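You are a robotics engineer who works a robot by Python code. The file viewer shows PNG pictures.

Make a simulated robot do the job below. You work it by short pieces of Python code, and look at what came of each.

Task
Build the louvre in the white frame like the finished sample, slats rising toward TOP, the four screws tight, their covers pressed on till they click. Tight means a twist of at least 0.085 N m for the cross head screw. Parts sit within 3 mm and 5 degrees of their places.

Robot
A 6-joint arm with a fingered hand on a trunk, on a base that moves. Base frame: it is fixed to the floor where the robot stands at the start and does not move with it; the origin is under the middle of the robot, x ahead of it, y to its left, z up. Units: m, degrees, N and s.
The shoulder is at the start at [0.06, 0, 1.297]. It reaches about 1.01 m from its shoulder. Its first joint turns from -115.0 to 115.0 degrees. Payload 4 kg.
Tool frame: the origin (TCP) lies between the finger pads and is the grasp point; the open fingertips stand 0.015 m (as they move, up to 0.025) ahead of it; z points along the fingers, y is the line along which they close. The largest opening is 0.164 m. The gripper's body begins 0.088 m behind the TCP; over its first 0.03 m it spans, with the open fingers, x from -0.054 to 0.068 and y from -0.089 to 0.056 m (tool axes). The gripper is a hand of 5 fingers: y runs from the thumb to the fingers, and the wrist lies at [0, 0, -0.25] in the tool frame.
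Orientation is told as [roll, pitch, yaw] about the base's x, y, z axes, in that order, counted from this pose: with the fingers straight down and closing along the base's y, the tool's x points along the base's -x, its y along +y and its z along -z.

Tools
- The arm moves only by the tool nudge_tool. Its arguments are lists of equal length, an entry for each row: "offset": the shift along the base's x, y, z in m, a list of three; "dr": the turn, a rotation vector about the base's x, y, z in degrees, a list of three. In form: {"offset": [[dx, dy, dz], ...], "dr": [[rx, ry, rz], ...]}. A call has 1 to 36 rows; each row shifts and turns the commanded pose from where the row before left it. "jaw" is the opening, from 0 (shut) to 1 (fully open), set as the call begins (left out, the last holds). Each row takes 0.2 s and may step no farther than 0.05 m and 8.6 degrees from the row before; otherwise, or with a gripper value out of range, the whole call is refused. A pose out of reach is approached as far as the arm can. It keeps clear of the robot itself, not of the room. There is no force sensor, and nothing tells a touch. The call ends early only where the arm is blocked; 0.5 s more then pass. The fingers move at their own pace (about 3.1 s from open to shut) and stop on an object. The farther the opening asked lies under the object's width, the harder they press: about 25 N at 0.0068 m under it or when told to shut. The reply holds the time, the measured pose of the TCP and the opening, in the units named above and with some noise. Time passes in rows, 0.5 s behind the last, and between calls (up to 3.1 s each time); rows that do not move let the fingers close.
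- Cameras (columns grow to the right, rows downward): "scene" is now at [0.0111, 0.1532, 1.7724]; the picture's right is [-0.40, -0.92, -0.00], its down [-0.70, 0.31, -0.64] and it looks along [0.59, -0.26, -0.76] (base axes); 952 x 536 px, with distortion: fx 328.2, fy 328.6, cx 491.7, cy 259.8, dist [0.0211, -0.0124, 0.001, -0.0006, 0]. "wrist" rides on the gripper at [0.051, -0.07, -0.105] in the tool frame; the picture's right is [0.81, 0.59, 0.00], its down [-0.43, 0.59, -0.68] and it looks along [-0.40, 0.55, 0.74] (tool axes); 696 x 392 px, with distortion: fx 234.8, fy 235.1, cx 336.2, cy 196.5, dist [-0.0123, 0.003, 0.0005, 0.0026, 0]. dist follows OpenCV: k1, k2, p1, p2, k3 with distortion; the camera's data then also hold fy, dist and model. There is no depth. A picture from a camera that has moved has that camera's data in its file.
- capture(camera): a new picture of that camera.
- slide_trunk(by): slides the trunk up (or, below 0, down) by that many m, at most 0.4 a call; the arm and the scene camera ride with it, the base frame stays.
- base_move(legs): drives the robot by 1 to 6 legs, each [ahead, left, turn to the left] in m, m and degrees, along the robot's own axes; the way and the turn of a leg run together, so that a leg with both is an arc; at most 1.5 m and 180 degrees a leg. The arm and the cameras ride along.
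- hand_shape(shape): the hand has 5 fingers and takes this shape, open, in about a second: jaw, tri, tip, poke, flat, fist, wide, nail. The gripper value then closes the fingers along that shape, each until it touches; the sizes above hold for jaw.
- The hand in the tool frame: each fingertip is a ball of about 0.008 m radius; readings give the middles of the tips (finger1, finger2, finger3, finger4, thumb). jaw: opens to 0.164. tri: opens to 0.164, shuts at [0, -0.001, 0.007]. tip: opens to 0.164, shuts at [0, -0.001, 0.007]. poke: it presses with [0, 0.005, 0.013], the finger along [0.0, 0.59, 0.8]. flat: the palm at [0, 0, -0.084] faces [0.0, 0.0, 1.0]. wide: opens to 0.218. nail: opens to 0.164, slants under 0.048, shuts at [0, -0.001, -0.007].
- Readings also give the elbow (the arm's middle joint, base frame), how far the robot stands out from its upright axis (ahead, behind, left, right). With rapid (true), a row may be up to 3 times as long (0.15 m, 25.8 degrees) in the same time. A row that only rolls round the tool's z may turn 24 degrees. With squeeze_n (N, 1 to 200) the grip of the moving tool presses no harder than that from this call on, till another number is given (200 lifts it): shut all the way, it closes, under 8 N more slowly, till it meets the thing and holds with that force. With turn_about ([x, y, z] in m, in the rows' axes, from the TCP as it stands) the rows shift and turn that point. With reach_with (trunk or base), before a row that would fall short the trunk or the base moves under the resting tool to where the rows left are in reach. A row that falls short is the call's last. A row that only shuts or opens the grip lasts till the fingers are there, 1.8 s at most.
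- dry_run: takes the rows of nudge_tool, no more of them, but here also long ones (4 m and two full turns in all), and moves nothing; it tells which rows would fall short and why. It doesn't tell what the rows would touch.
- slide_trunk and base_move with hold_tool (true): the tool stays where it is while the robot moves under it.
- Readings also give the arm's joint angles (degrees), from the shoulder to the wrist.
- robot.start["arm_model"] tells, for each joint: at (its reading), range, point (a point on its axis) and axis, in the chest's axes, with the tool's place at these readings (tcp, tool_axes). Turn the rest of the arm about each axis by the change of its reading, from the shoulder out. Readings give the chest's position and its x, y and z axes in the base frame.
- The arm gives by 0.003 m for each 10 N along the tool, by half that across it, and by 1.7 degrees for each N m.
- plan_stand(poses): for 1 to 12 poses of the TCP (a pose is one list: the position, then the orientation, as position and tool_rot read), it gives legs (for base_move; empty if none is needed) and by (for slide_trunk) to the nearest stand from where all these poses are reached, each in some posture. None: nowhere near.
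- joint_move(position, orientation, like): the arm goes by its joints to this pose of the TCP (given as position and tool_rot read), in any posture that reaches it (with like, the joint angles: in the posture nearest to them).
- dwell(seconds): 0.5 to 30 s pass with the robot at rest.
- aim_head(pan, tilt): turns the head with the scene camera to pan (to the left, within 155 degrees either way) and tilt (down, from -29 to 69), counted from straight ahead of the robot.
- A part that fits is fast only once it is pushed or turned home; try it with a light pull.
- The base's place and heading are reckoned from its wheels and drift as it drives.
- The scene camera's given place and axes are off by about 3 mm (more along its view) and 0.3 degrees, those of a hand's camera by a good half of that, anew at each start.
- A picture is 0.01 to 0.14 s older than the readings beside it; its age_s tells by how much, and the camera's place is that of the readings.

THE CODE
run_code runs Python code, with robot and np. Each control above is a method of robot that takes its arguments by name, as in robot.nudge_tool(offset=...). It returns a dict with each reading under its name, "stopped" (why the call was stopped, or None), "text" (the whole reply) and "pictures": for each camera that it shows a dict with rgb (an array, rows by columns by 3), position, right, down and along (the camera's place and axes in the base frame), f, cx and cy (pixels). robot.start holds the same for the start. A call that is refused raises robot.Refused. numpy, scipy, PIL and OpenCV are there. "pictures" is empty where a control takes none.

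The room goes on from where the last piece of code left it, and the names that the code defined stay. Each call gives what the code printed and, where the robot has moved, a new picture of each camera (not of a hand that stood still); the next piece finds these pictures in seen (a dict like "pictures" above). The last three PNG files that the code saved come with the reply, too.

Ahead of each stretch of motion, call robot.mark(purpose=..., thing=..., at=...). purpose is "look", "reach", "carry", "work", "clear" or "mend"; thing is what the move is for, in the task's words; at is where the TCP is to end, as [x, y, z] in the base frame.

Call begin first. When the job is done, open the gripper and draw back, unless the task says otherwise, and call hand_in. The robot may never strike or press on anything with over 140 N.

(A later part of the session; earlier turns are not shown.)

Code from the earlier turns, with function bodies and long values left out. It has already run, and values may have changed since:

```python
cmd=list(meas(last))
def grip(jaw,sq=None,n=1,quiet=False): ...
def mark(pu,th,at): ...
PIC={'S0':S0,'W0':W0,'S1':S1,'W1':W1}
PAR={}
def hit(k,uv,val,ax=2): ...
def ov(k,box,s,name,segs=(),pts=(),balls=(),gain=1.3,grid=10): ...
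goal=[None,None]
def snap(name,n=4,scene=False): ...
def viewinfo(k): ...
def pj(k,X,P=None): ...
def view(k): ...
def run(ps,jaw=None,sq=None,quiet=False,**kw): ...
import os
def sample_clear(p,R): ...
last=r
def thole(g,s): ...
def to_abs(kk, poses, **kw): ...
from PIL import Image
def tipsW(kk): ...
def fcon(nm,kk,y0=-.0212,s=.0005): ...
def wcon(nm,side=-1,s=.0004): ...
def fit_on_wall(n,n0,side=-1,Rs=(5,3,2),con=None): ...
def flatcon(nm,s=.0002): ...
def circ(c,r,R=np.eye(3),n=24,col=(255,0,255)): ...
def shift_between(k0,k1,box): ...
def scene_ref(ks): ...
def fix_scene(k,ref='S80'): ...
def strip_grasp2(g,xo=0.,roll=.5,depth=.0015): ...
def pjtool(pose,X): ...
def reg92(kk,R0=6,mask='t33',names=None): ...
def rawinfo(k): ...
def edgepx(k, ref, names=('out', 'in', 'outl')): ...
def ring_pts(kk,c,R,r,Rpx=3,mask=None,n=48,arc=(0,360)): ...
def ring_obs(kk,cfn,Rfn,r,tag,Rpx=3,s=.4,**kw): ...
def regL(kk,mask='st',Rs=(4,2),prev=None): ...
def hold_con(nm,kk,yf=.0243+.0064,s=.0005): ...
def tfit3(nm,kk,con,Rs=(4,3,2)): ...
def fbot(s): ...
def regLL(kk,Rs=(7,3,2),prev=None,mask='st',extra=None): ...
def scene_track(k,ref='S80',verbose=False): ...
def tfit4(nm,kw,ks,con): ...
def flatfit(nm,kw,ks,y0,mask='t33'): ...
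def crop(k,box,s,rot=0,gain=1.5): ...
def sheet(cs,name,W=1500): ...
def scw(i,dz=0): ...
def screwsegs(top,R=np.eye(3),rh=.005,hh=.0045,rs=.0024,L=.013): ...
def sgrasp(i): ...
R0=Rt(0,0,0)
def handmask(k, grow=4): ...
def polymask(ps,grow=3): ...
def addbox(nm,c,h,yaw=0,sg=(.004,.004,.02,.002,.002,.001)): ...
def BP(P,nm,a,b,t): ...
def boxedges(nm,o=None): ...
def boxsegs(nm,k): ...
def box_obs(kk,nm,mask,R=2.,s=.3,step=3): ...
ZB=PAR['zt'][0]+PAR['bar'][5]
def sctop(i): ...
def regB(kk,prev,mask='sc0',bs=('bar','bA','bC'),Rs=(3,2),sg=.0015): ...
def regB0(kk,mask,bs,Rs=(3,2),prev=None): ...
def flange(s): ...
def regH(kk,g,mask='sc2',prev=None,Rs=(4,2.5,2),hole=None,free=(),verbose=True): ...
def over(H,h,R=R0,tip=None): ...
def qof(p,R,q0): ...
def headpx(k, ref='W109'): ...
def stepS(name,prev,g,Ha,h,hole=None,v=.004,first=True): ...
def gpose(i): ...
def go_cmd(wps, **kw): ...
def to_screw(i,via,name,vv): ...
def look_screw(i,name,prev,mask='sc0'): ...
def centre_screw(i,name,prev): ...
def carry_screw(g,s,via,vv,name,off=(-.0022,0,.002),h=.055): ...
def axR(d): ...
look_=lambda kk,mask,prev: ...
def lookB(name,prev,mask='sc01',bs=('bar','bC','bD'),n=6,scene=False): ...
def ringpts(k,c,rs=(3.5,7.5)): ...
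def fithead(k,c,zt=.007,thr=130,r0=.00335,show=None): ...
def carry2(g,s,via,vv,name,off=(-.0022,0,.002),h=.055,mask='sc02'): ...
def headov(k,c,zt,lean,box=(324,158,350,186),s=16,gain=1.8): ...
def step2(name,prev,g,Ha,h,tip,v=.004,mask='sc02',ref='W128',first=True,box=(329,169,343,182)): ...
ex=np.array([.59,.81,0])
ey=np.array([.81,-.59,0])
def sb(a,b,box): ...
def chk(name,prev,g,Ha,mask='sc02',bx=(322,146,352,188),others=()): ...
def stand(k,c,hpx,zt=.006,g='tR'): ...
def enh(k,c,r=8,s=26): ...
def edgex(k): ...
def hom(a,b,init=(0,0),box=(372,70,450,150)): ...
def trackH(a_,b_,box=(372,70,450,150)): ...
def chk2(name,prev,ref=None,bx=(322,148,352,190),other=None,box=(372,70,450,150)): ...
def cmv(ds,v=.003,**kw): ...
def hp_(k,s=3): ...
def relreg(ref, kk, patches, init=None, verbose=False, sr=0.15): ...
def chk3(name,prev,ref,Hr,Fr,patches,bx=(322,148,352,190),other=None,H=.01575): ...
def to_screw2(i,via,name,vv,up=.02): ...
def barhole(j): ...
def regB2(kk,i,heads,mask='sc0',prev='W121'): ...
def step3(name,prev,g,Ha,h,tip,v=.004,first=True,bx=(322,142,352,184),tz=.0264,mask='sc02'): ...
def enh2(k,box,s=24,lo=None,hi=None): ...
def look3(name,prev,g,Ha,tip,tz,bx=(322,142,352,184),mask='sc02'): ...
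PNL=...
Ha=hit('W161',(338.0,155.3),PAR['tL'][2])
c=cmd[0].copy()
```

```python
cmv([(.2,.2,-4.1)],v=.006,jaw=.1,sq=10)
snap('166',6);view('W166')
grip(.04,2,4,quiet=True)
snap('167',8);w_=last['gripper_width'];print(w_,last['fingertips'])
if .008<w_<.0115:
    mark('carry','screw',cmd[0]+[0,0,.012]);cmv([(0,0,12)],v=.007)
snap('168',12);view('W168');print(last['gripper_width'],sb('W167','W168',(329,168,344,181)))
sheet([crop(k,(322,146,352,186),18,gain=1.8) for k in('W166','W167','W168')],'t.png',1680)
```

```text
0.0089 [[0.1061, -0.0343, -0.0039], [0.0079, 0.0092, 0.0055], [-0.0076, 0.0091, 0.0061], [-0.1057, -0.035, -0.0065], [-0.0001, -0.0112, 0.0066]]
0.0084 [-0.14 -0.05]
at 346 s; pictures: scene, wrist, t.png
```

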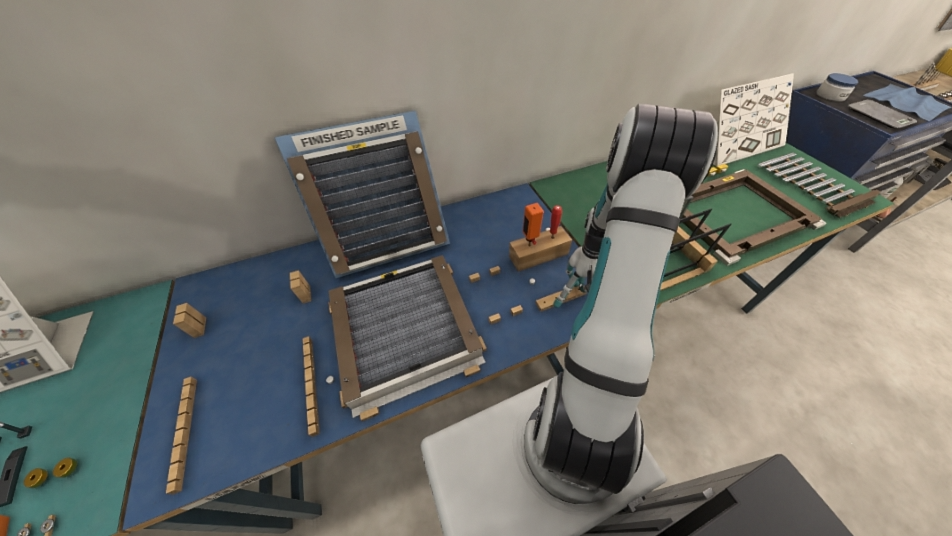

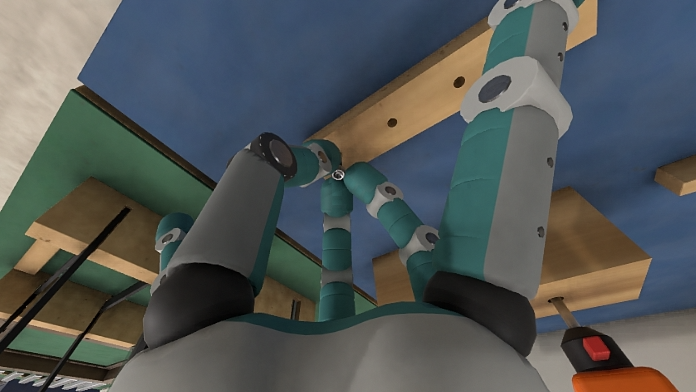

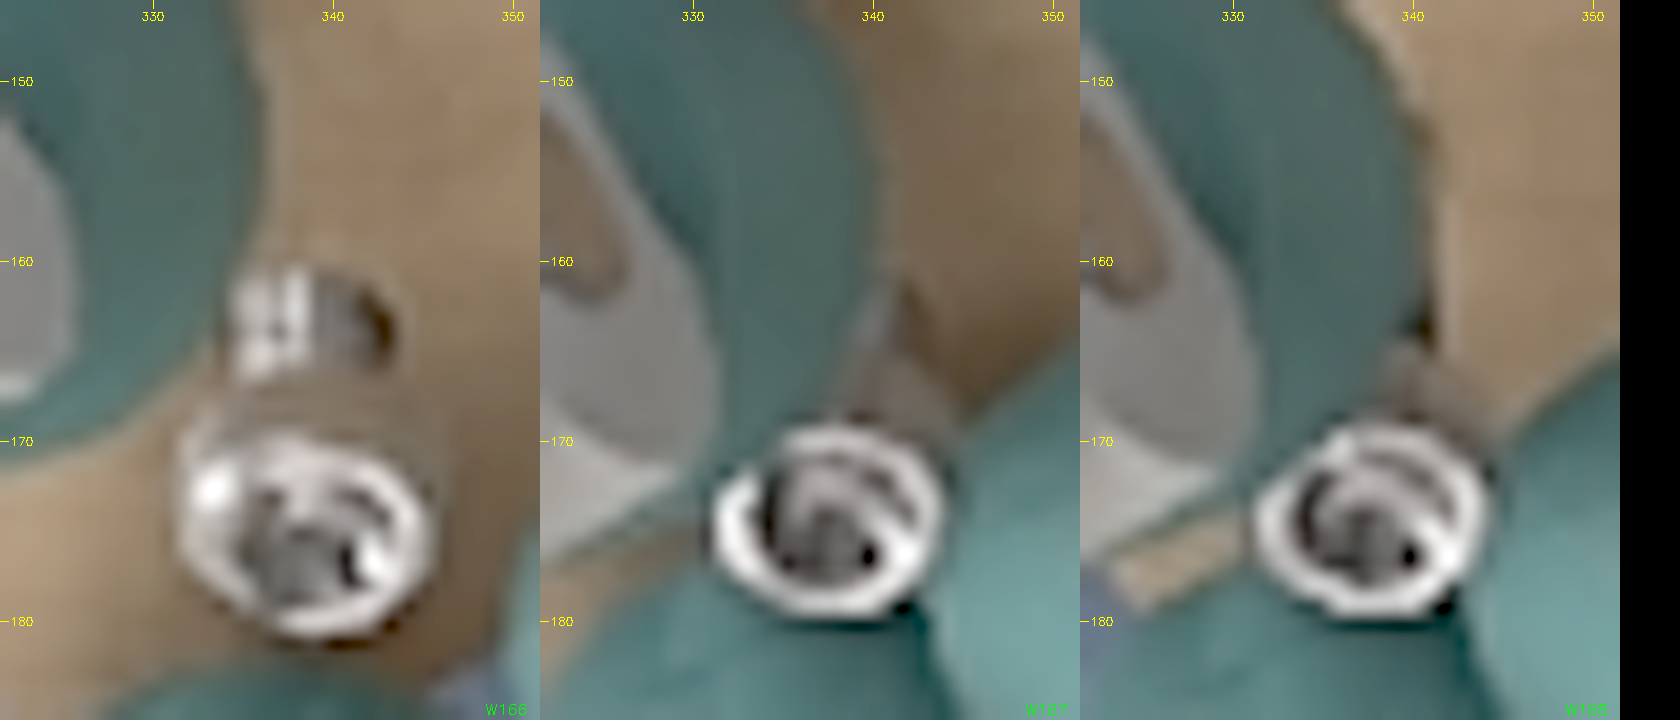

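```python
Hfl=thole('tL',-1)(PAR);print(Hfl,sample_clear(Hfl+[0,0,.018],R0),sample_clear(Hfl+[0,0,.06],R0))
Hs=carry2('tL',-1,[(np.array([-.10,-.46,.952]),R0),(np.array([.085,.11,.962]),R0)],[.035,.048,.025],'169',off=(-.001,.001,.002))
k='W169';b=pj(k,Hfl)[0];x,y=int(round(b[0])),int(round(b[1]));print('x0',x-7,'y0',y-6);print(PIC[k]['rgb'][y-6:y+7,x-7:x+8,2])
```

```text
[0.1098 0.1587 0.8987] [ 66.  74.  96. 127. 159.] [ 86.  94. 116. 146. 179.]
vW169 [ 0.6  0.6  2.4 -0.7  0.1 -0.5] +- [0.5 0.5 0.8 2.4 2.3 2. ]

[('ttLin', 14), ('ttLout', 14), ('@eo1', 11), ('@ei1', 8)]
W169 t 350.6 reg-cmd [ 3.3  0.  -2. ] reg-raw [ 2.1 -0.8 -1.3] blob [339.3 136.5] hole [122.3 157.3   3.8] model [120.4 158.1   3.8] in tool [ 1.1  1.6 55. ] 0.0083
x0 332 y0 128
[[51 50 50 49 49 48 48 48 47 46 47 47 45 45 45]
 [51 50 50 49 50 48 48 48 48 47 46 46 45 45 45]
 [51 49 49 49 48 49 48 48 50 47 46 46 45 45 45]
 [51 49 49 49 48 49 46 45 51 51 49 48 44 44 45]
 [50 49 49 50 42 57 58 51 55 61 71 72 45 44 44]
 [50 50 49 48 33 58 57 51 51 60 73 73 49 45 44]
 [49 50 50 43 41 67 73 54 48 58 62 33 51 50 43]
 [50 50 50 43 28 49 63 63 65 65 57 33 50 49 43]
 [50 50 49 47 25 23 29 47 48 43 25 32 54 48 43]
 [50 49 49 51 41 25 15 12 13 14 25 44 54 45 43]
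 [48 49 47 47 49 44 43 26 25 40 48 50 46 45 43]
 [49 48 47 46 47 47 48 50 52 48 46 46 45 44 42]
 [48 48 46 45 45 44 43 43 42 42 41 43 45 43 42]]
at 351 s; pictures: scene, wrist, w.png, t.png
```

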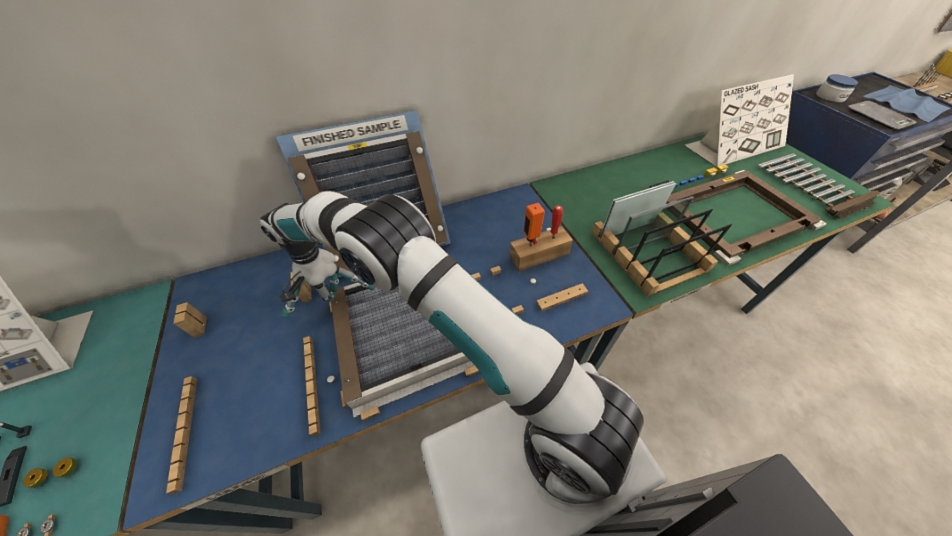

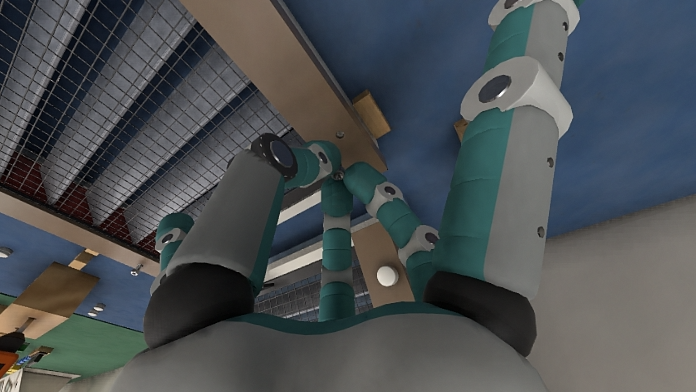

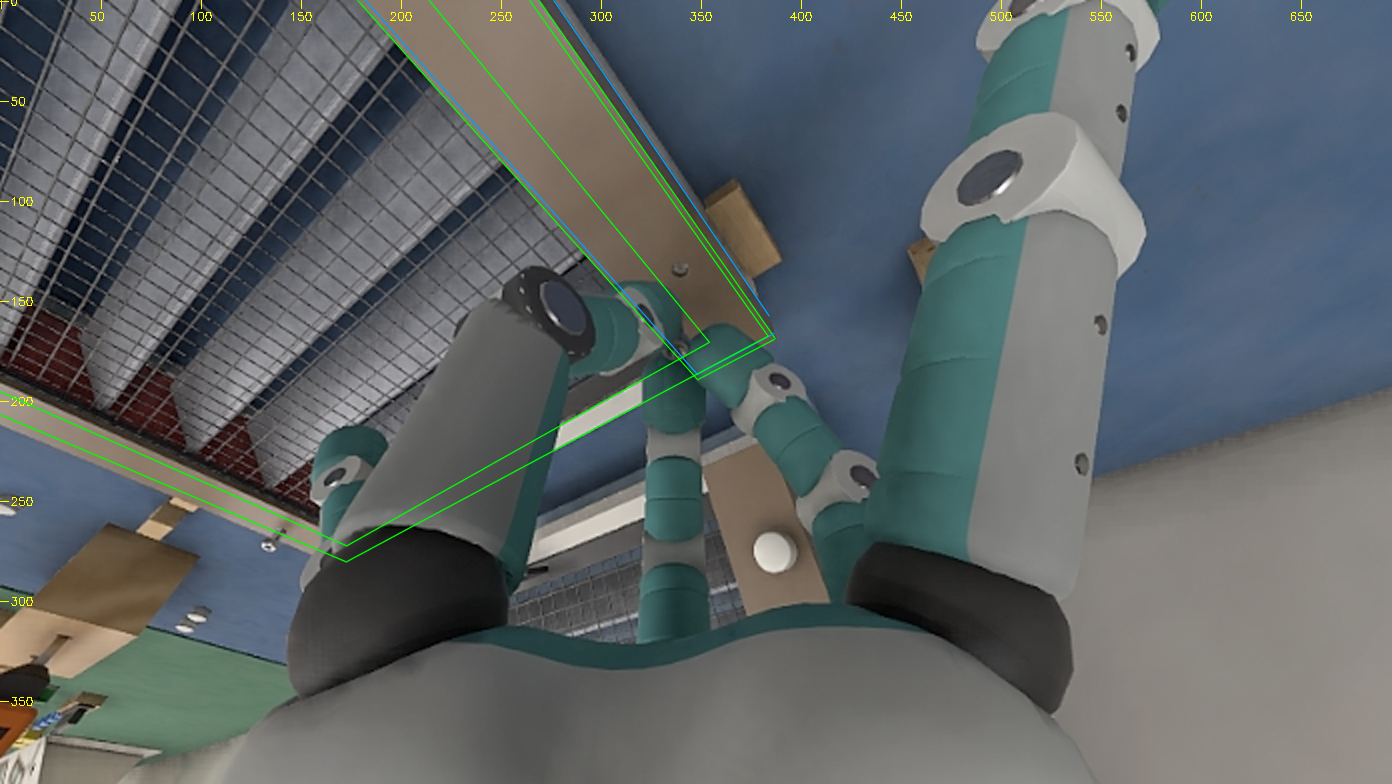

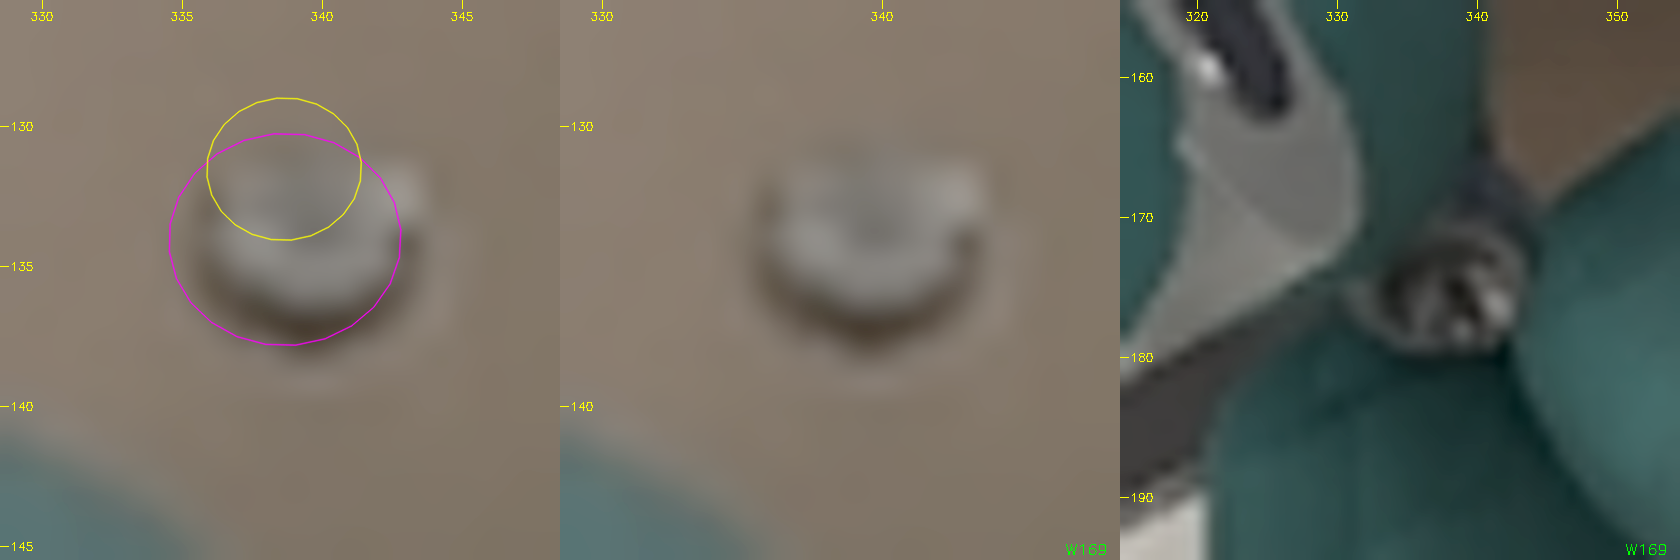

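```python
snap('170',24);view('W170');PAR['vW170']=PAR['vW169'].copy()
sheet([enh2(k,(328,148,348,183),26) for k in('W168','W170','W161')],'t.png',1680)
fithead('W168',(337.5,174.4),.0067,thr=100);fithead('W170',(337.5,174.8),.0067,thr=50);fithead('W161',(336.8,174.5),.0067,thr=90);
```

```text
W168 34 px [337.7 174.5] lean u,v deg [0.8 5.6] +- [1.7 1.8] r 3.21 rms 0.227
W170 11 px [336.8 174.3] lean u,v deg [ 2.1 -3.8] +- [8.8 5.9] r 3.3 rms 0.205
W161 20 px [336.8 174.2] lean u,v deg [6.3 8.5] +- [2.7 2.1] r 3.09 rms 0.169
at 351 s; pictures: t.png
```

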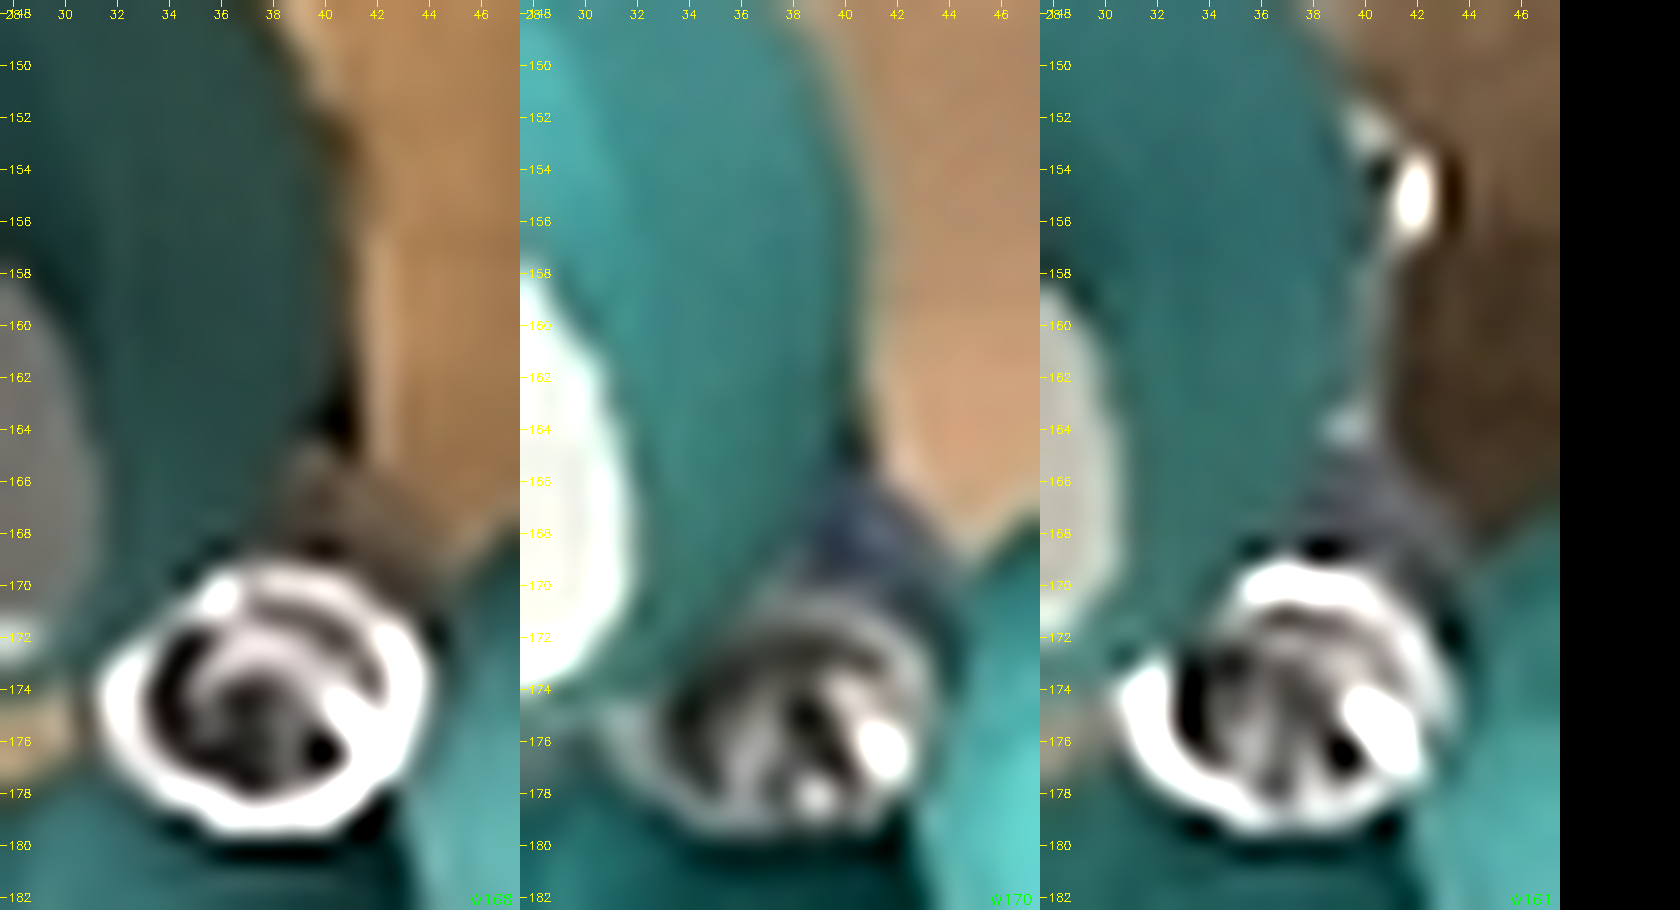

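```python
p6,R6=regB2('W166',3,{3:(338.8,175.5)},mask='sc01')
PB3=[(395,131,9,ZB),(470,88,9,ZB),(365,112,12,ZB),(420,150,10,ZB),(70,92,14,.848),(125,215,14,.88),(20,238,14,.88),(85,190,14,.87),(665,272,12,.918),(575,198,10,.848),(564,310,9,.918),(378,266,8,.848)]
for k,pr in(('W167','W166'),('W168','W167')):
    p,R,n,rms=relreg('W166',k,PB3,init=pr);d=(p-p6)*1e3;print(k,n,rms,np.round(d,2),'ex,ey',round(d@ex,2),round(d@ey,2),'hole px',np.round(pj(k,hit('W166',(338.8,175.5),ZB+.012)-[0,0,.012])[0],1))
Xt=hit('W166',(338.8,175.5),ZB+.012)-[0,0,.0197];T0=R6.T@(Xt-p6);print(np.round(T0*1e3,2),pj('W166',Xt))
```

```text
vW166 [ 1.5  0.4  1.1 -2.2  0.6 -1.8] +- [0.3 0.3 0.3 2.  2.  1.5]

W166 [-0.1099 -0.5178  0.8828] reg-cmd [2.4 0.  0.4] h 19.0 rot [0.03 0.02 0.09] hole in tool [ 0.9  1.2 19. ]
W167 10 0.15 [-0.01 -0.06  0.04] ex,ey -0.05 0.02 hole px [338.8 163.9]
W168 7 0.39 [-0.25  0.74 11.62] ex,ey 0.45 -0.64 hole px [338.  154.8]
[ 0.68  1.11 26.71] [[338.6475 157.2611]]
at 351 s; pictures: none, as the robot has not moved
```

```python
Ha=hit('W169',(339.5,134.3),PAR['tL'][2]);p,R=viewinfo('W169');Xt=hit('W169',(336.9,157.0),p[2]-.0267);TIP3=R.T@(Xt-p);print(np.round(TIP3*1e3,2));TIP3[2]=0
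t=over(Ha,.0288,R,TIP3)
to_abs('W169',[(np.r_[t[:2],p[2]+.35*(t[2]-p[2])],R),(t,R)],v=.011,w=3.)
PFL=[(230,95,14,.894),(190,120,14,.894),(160,60,14,.894),(120,130,14,.894),(100,60,14,.894),(210,150,12,.894),(260,122,10,.894),(150,175,13,.894),(130,215,12,.894),(60,180,12,.894),(385,168,8,.897),(368,92,8,.865),(387,130,8,.865),(290,216,8,.895),(312,203,8,.895),(134,270,9,.905),(98,312,12,.854),(57,264,9,.848)]
snap('171',16);p,R,n,rms=relreg('W169','W171',PFL,init='W169');print(n,rms,'hole in tool',np.round(R.T@(Ha-p)*1e3,2),np.round(pj('W171',Ha)[0],1),'reg-cmd',np.round((p-cmd[0])*1e3,1),'head',sb('W170','W171',(330,168,344,181)),last['gripper_width'])
bx=(322,142,352,184)
ov('W171',bx,17,'a.png',segs=circ(Ha,.0031)+circ(p+R@(TIP3+[0,0,.0267]),.0025,col=(255,0,0)),grid=5,gain=2.2)
sheet([np.array(Image.open('a.png')),enh2('W171',(328,146,348,183),20),enh2('W170',(328,146,348,183),20)],'t.png',1680);os.remove('a.png')
```

```text
[-0.14  0.26 26.7 ]
t 352.5 p [0.1053 0.159  0.93  ] off mm [-4.7 -0.2  2.5] deg [-0.15  0.02 -0.08] w 0.0083 stop None
15 0.27 hole in tool [-0.37  1.81 29.33] [338.  156.6] reg-cmd [ 1.8  0.2 -1.4] head [-0.11 -0.25] 0.0083
at 352 s; pictures: scene, wrist, t.png
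```

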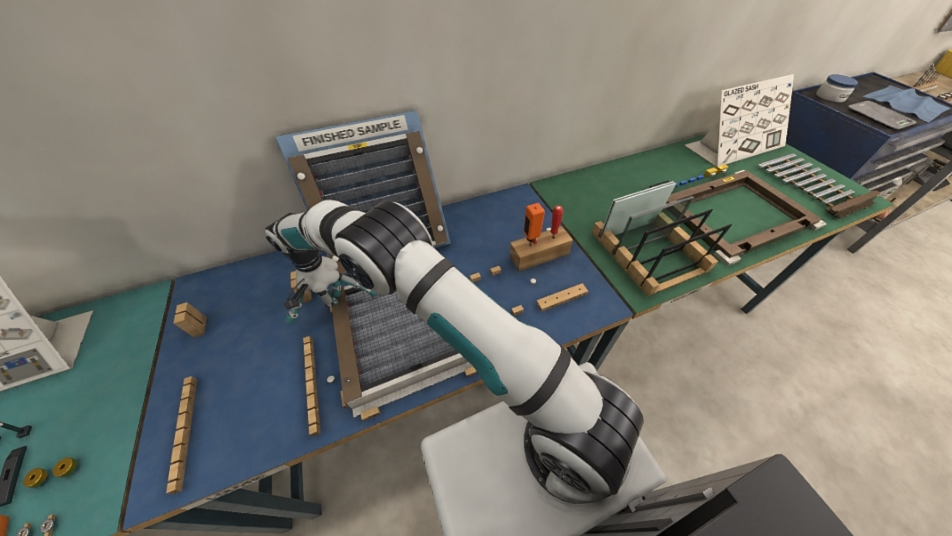

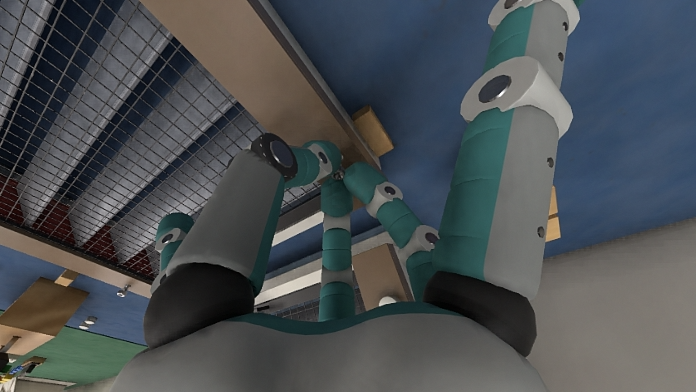

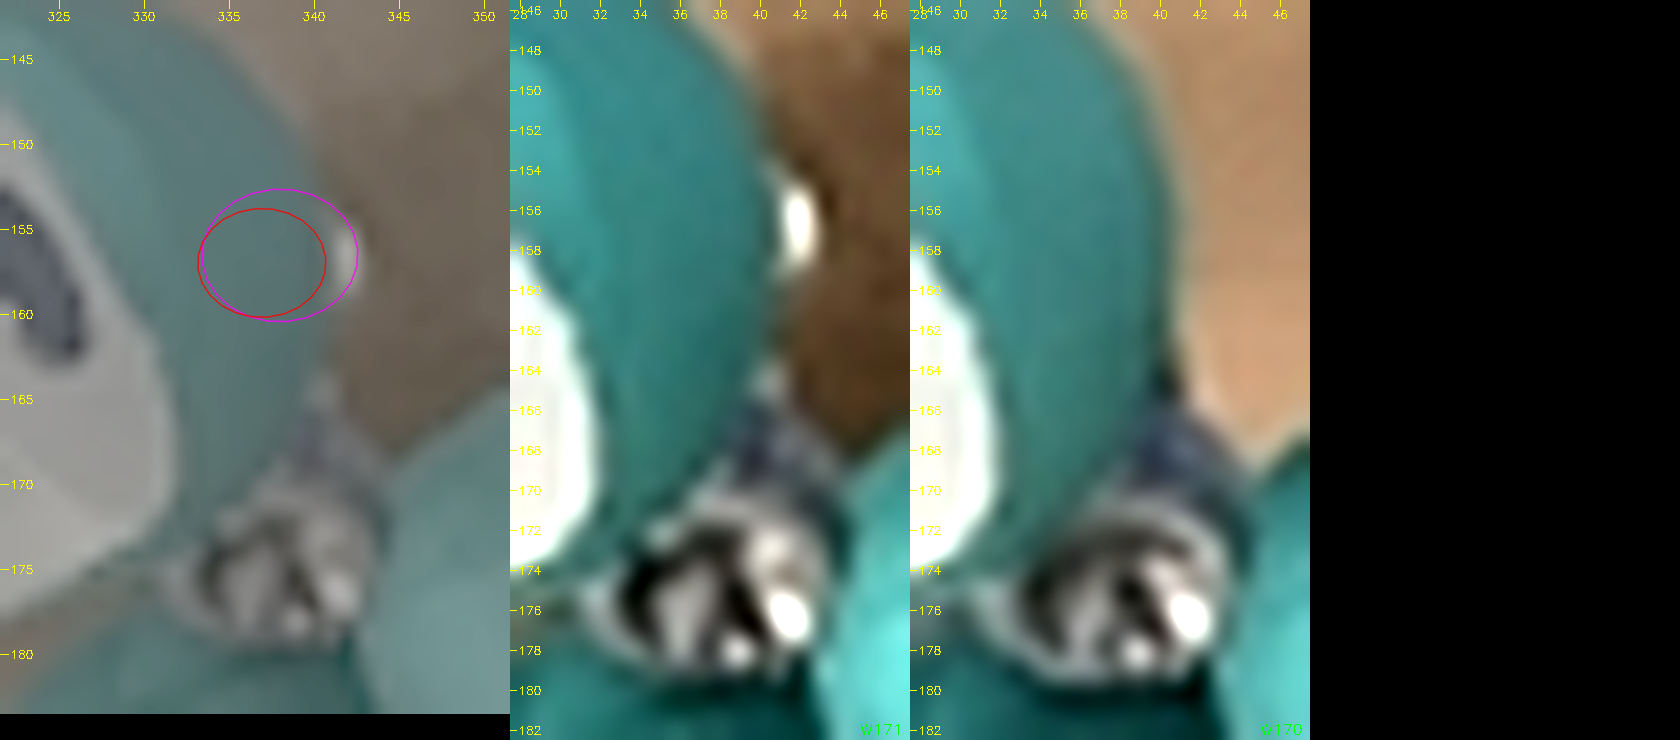

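```python
Ha=hit('W171',(338.1,156.6),PAR['tL'][2]);p,R=viewinfo('W171')
PFL2=[(x,y,h,z) for x,y,h,z in[(230,125,12,.894),(190,140,14,.894),(170,70,14,.894),(120,130,14,.894),(100,60,14,.894),(215,160,12,.894),(140,185,13,.894),(125,235,12,.894),(50,190,12,.894),(60,110,14,.894),(384,172,8,.897),(366,109,8,.865),(393,147,8,.865),(292,236,8,.895),(312,222,8,.895),(120,292,9,.905),(86,322,12,.854),(42,283,9,.848)]]
cmv([(1.5,-.2,-1.5)],v=.003)
chk3('172','171','W171',Ha,Ha,PFL2,H=.0197,bx=(322,142,352,184));print(sb('W171','W172',(330,168,344,181)))
```

```text
W172 t 353.1 18 0.21 hole px [338.2 155. ] hole in tool [ 0.73  0.49 28.56] moved u,v,z [ 1.41 -1.04 -0.77] ex,ey -0.01 1.76 reg-cmd [ 1.7 -0.7 -0.7] w 0.0083
[-0.05  0.11]
at 353 s; pictures: scene, wrist, t.png
```

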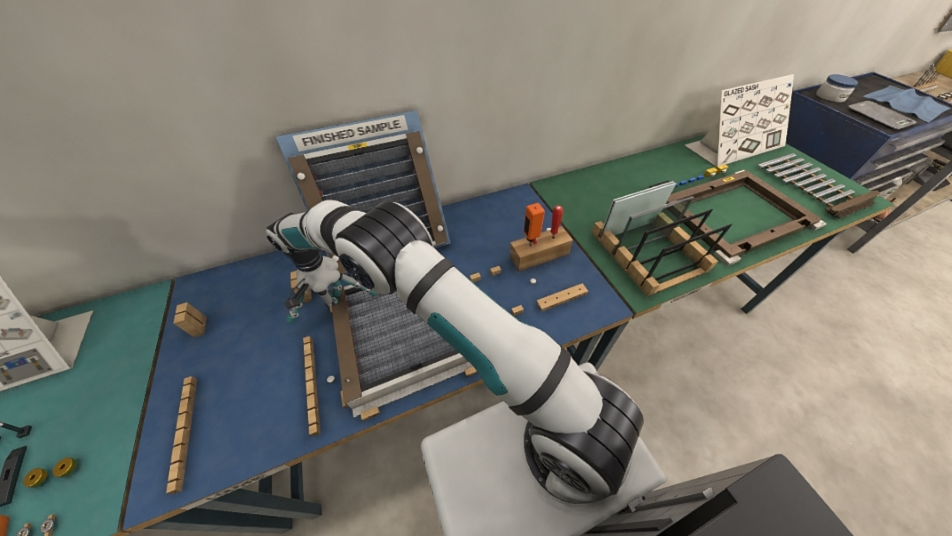

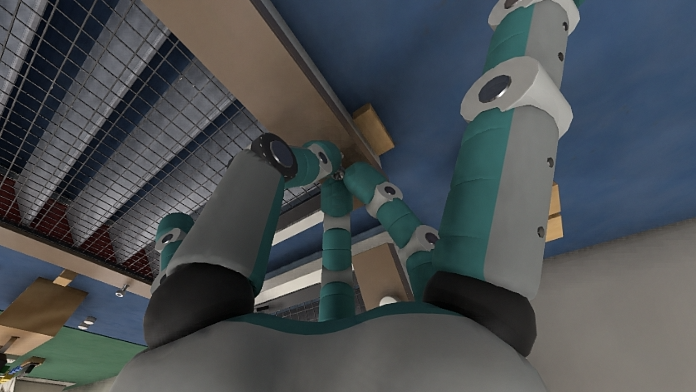

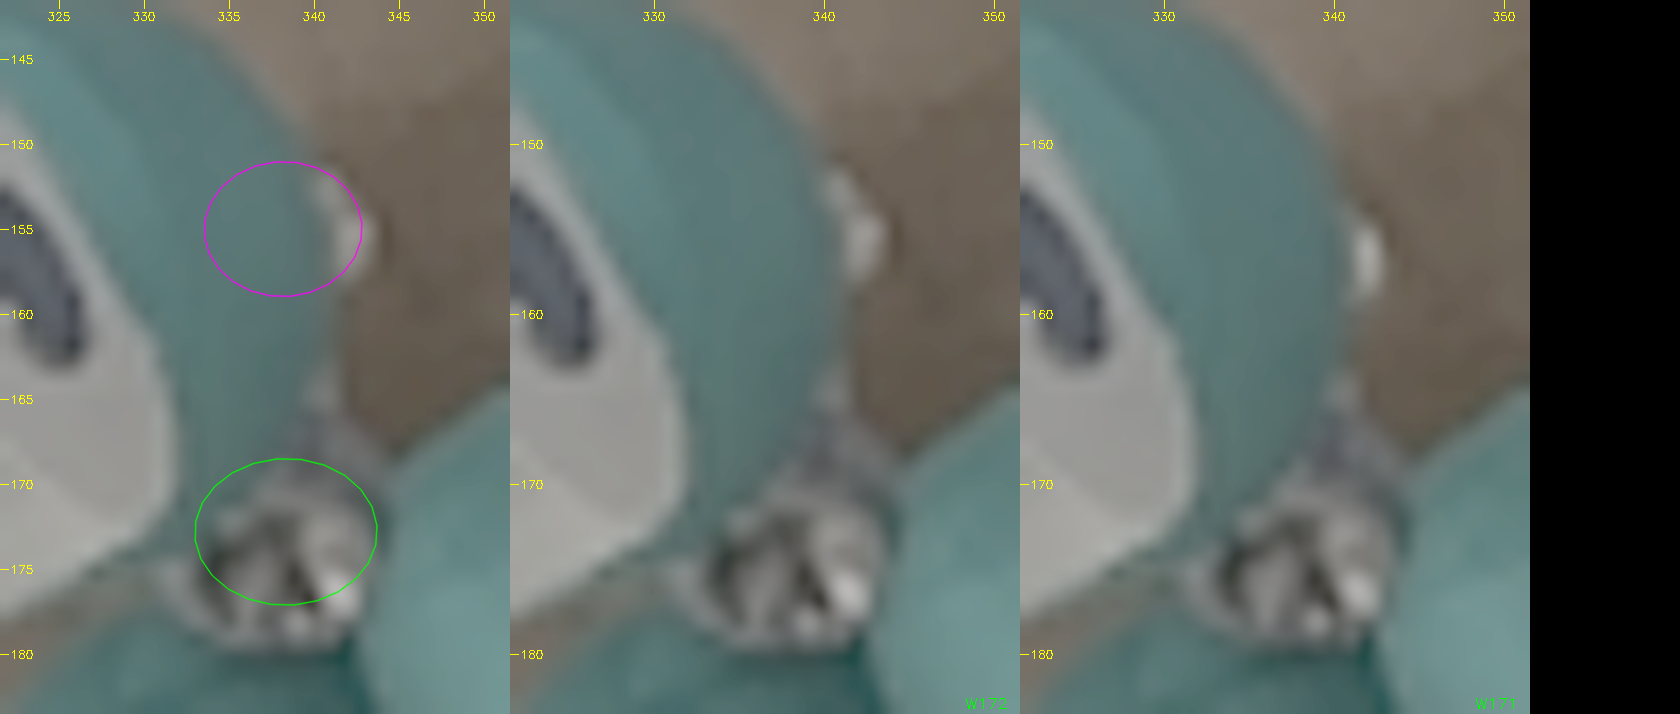

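```python
cmv([(.35,.6,-.7),(0,0,-2.7)],v=.002)
chk3('173','172','W171',Ha,Ha,PFL2,H=.0197,bx=(322,142,352,184));print(sb('W172','W173',(330,168,344,181)))
```

```text
W173 t 353.7 17 0.38 hole px [337.1 159.7] hole in tool [-0.51  0.97 24.73] moved u,v,z [-0.46  1.26 -3.82] ex,ey 0.74 -1.12 reg-cmd [ 0.9 -0.  -1.1] w 0.0083
[ 0.01 -0.05]
at 354 s; pictures: scene, wrist, t.png
```

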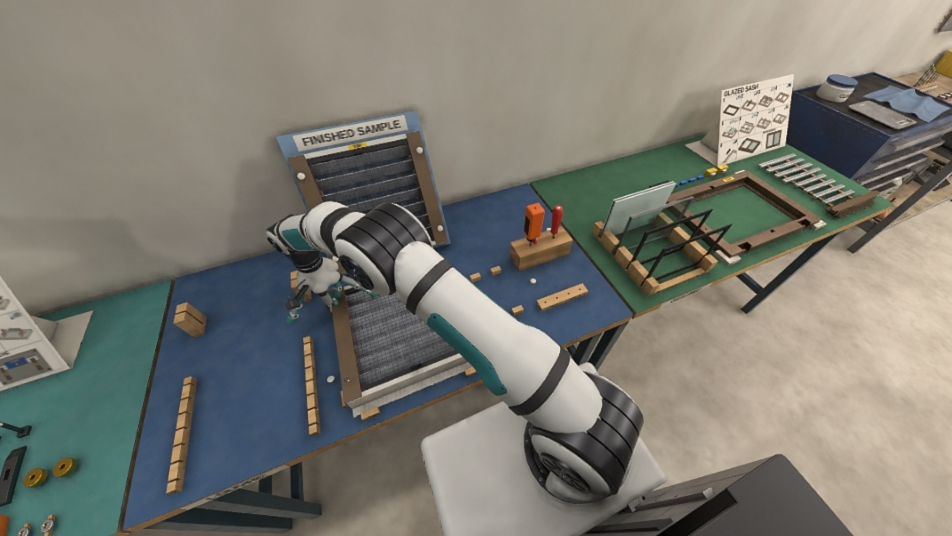

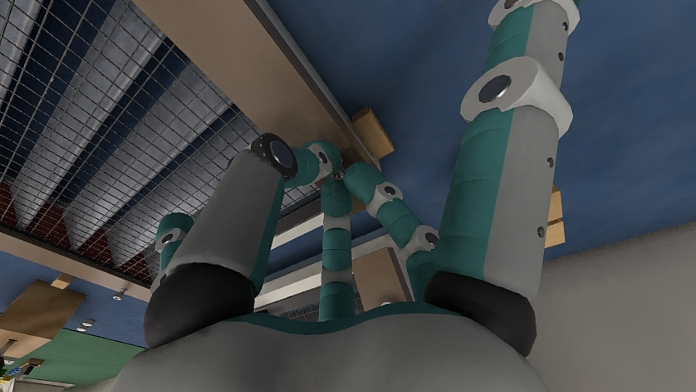

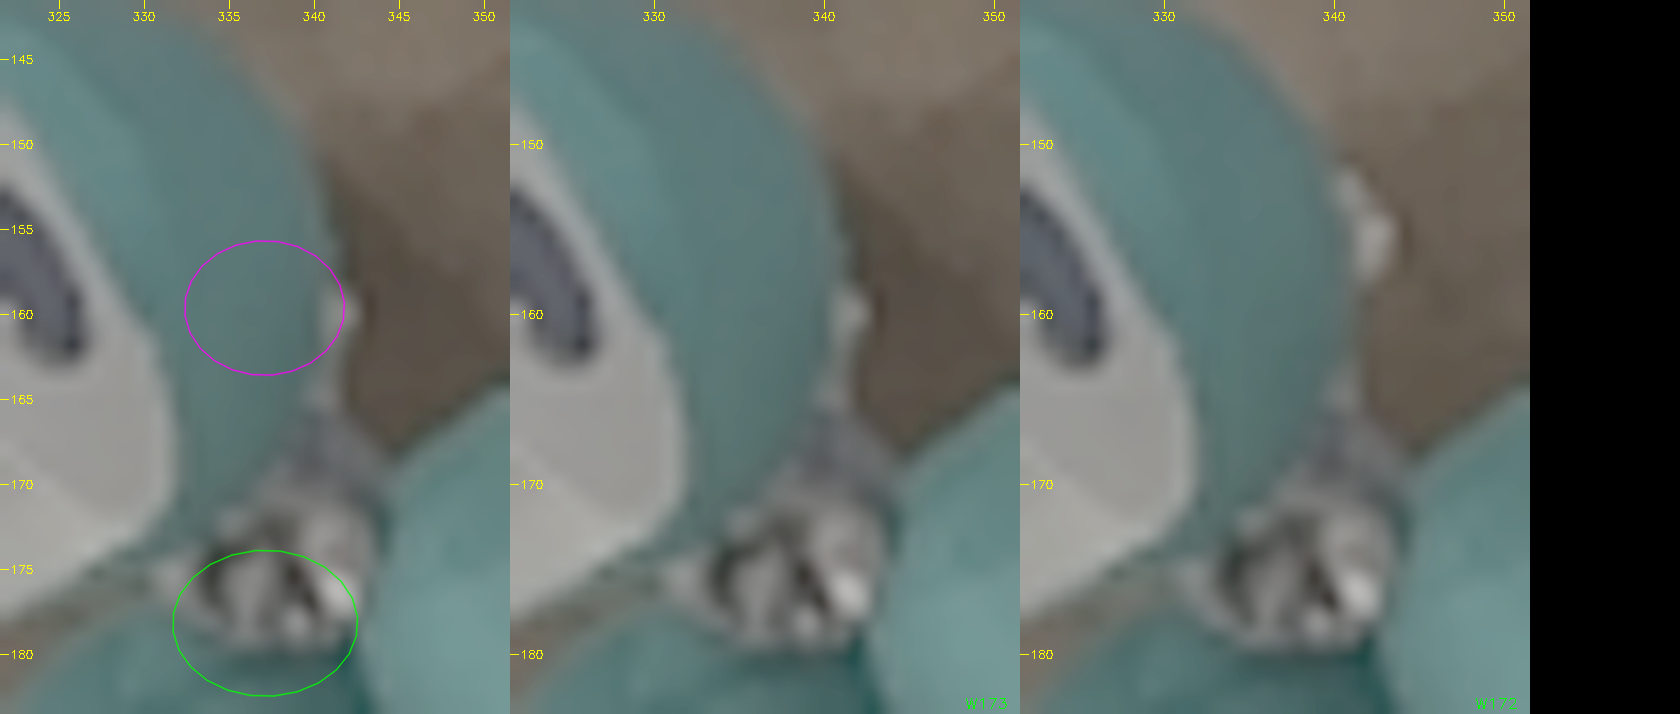

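```python
cmv([(.25,-.1,-3.9)],v=.002)
chk3('174','173','W171',Ha,Ha,PFL2,H=.012,bx=(322,146,352,188));print(sb('W173','W174',(330,168,344,181)))
```

```text
W174 t 354.5 16 0.61 hole px [337.5 161.1] hole in tool [ 0.38  0.19 21.37] moved u,v,z [ 0.72 -0.88 -3.36] ex,ey -0.29 1.1 reg-cmd [ 1.4 -0.8 -0.6] w 0.0083
[-0.07  0.01]
at 355 s; pictures: scene, wrist, t.png
```

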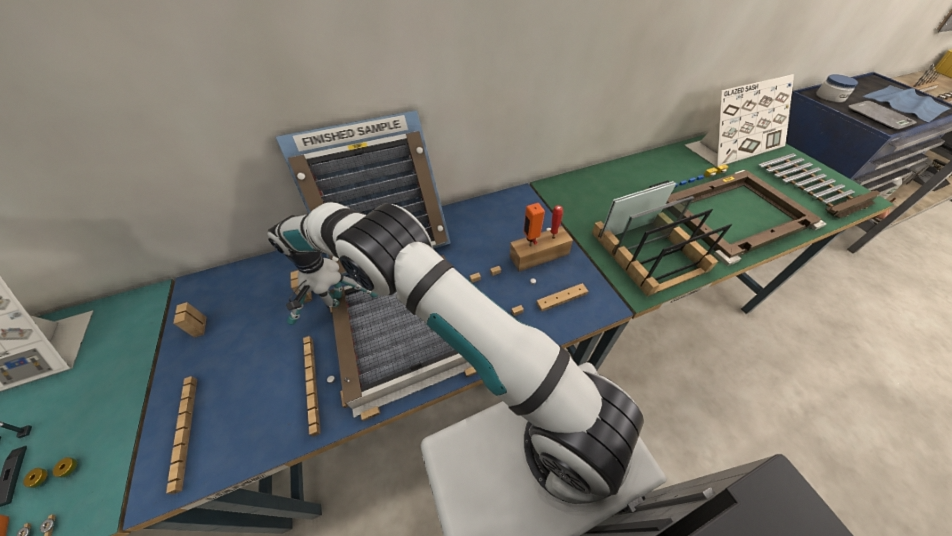

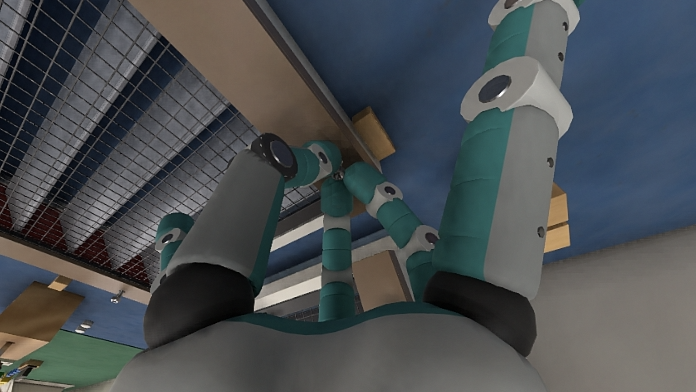

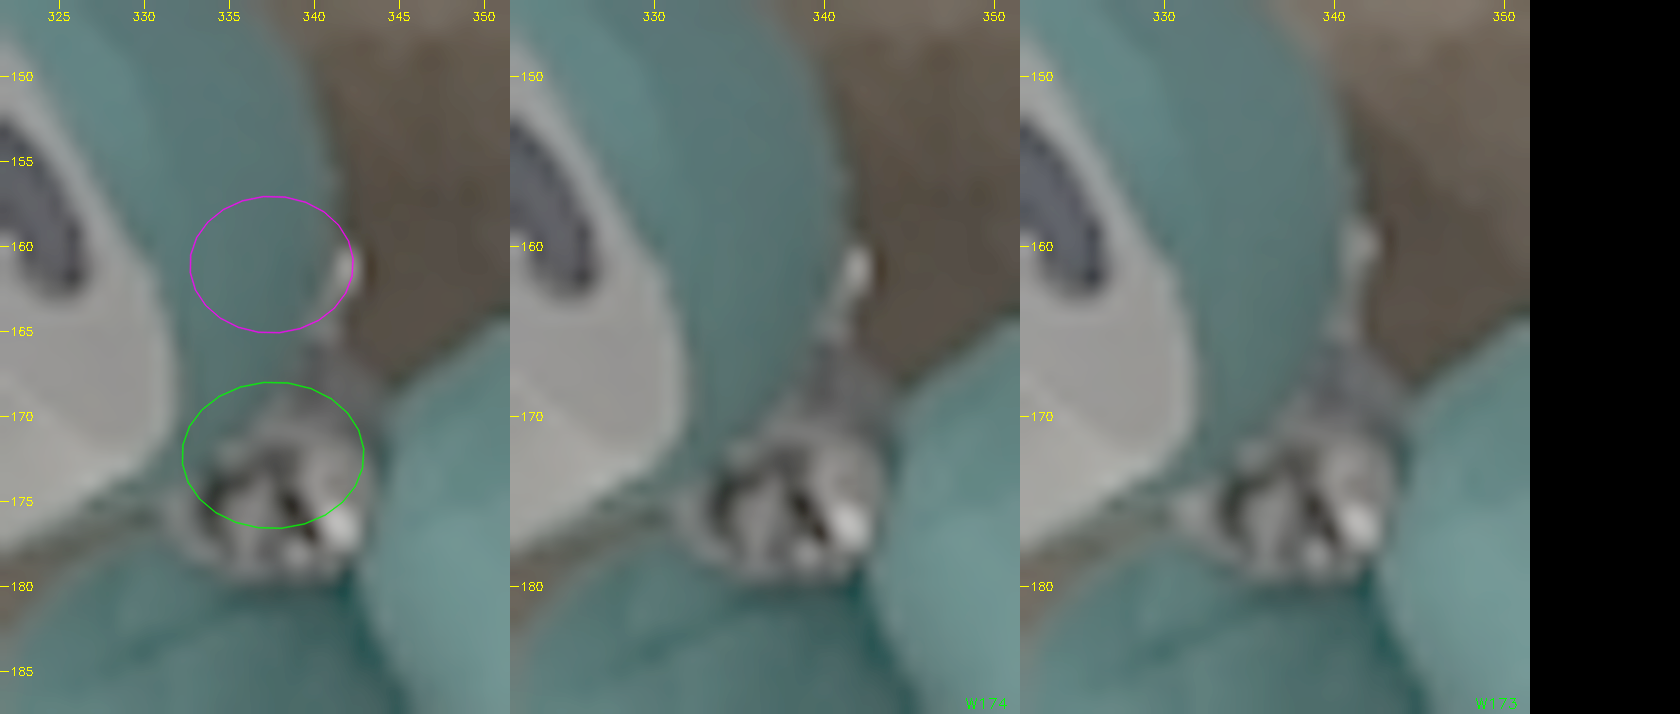

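```python
cmv([(-.3,.3,-1.6)],v=.003)
snap('175',4);print(sb('W174','W175',(330,168,344,181)))
mark('clear','screw',cmd[0]+[0,0,.008])
c=cmd[0].copy();run([(c,cmd[1].copy())]*2+[(c+[0,0,z],cmd[1].copy()) for z in(.001,.004,.008)],.15,10,True);goal[0]=goal[0]+[0,0,.008]
chk3('176','174','W171',Ha,Ha,PFL2,H=.012,bx=(322,140,352,182),other='W164');
```

```text
[-0.09  0.12]
W176 t 357.5 14 0.18 hole px [337.6 157.2] hole in tool [-0.17  1.09 27.51] moved u,v,z [-0.89  0.53  6.14] ex,ey -0.1 -1.03 reg-cmd [ 0.8 -0.6 -0.9] w 0.0261
at 358 s; pictures: scene, wrist, t.png
```

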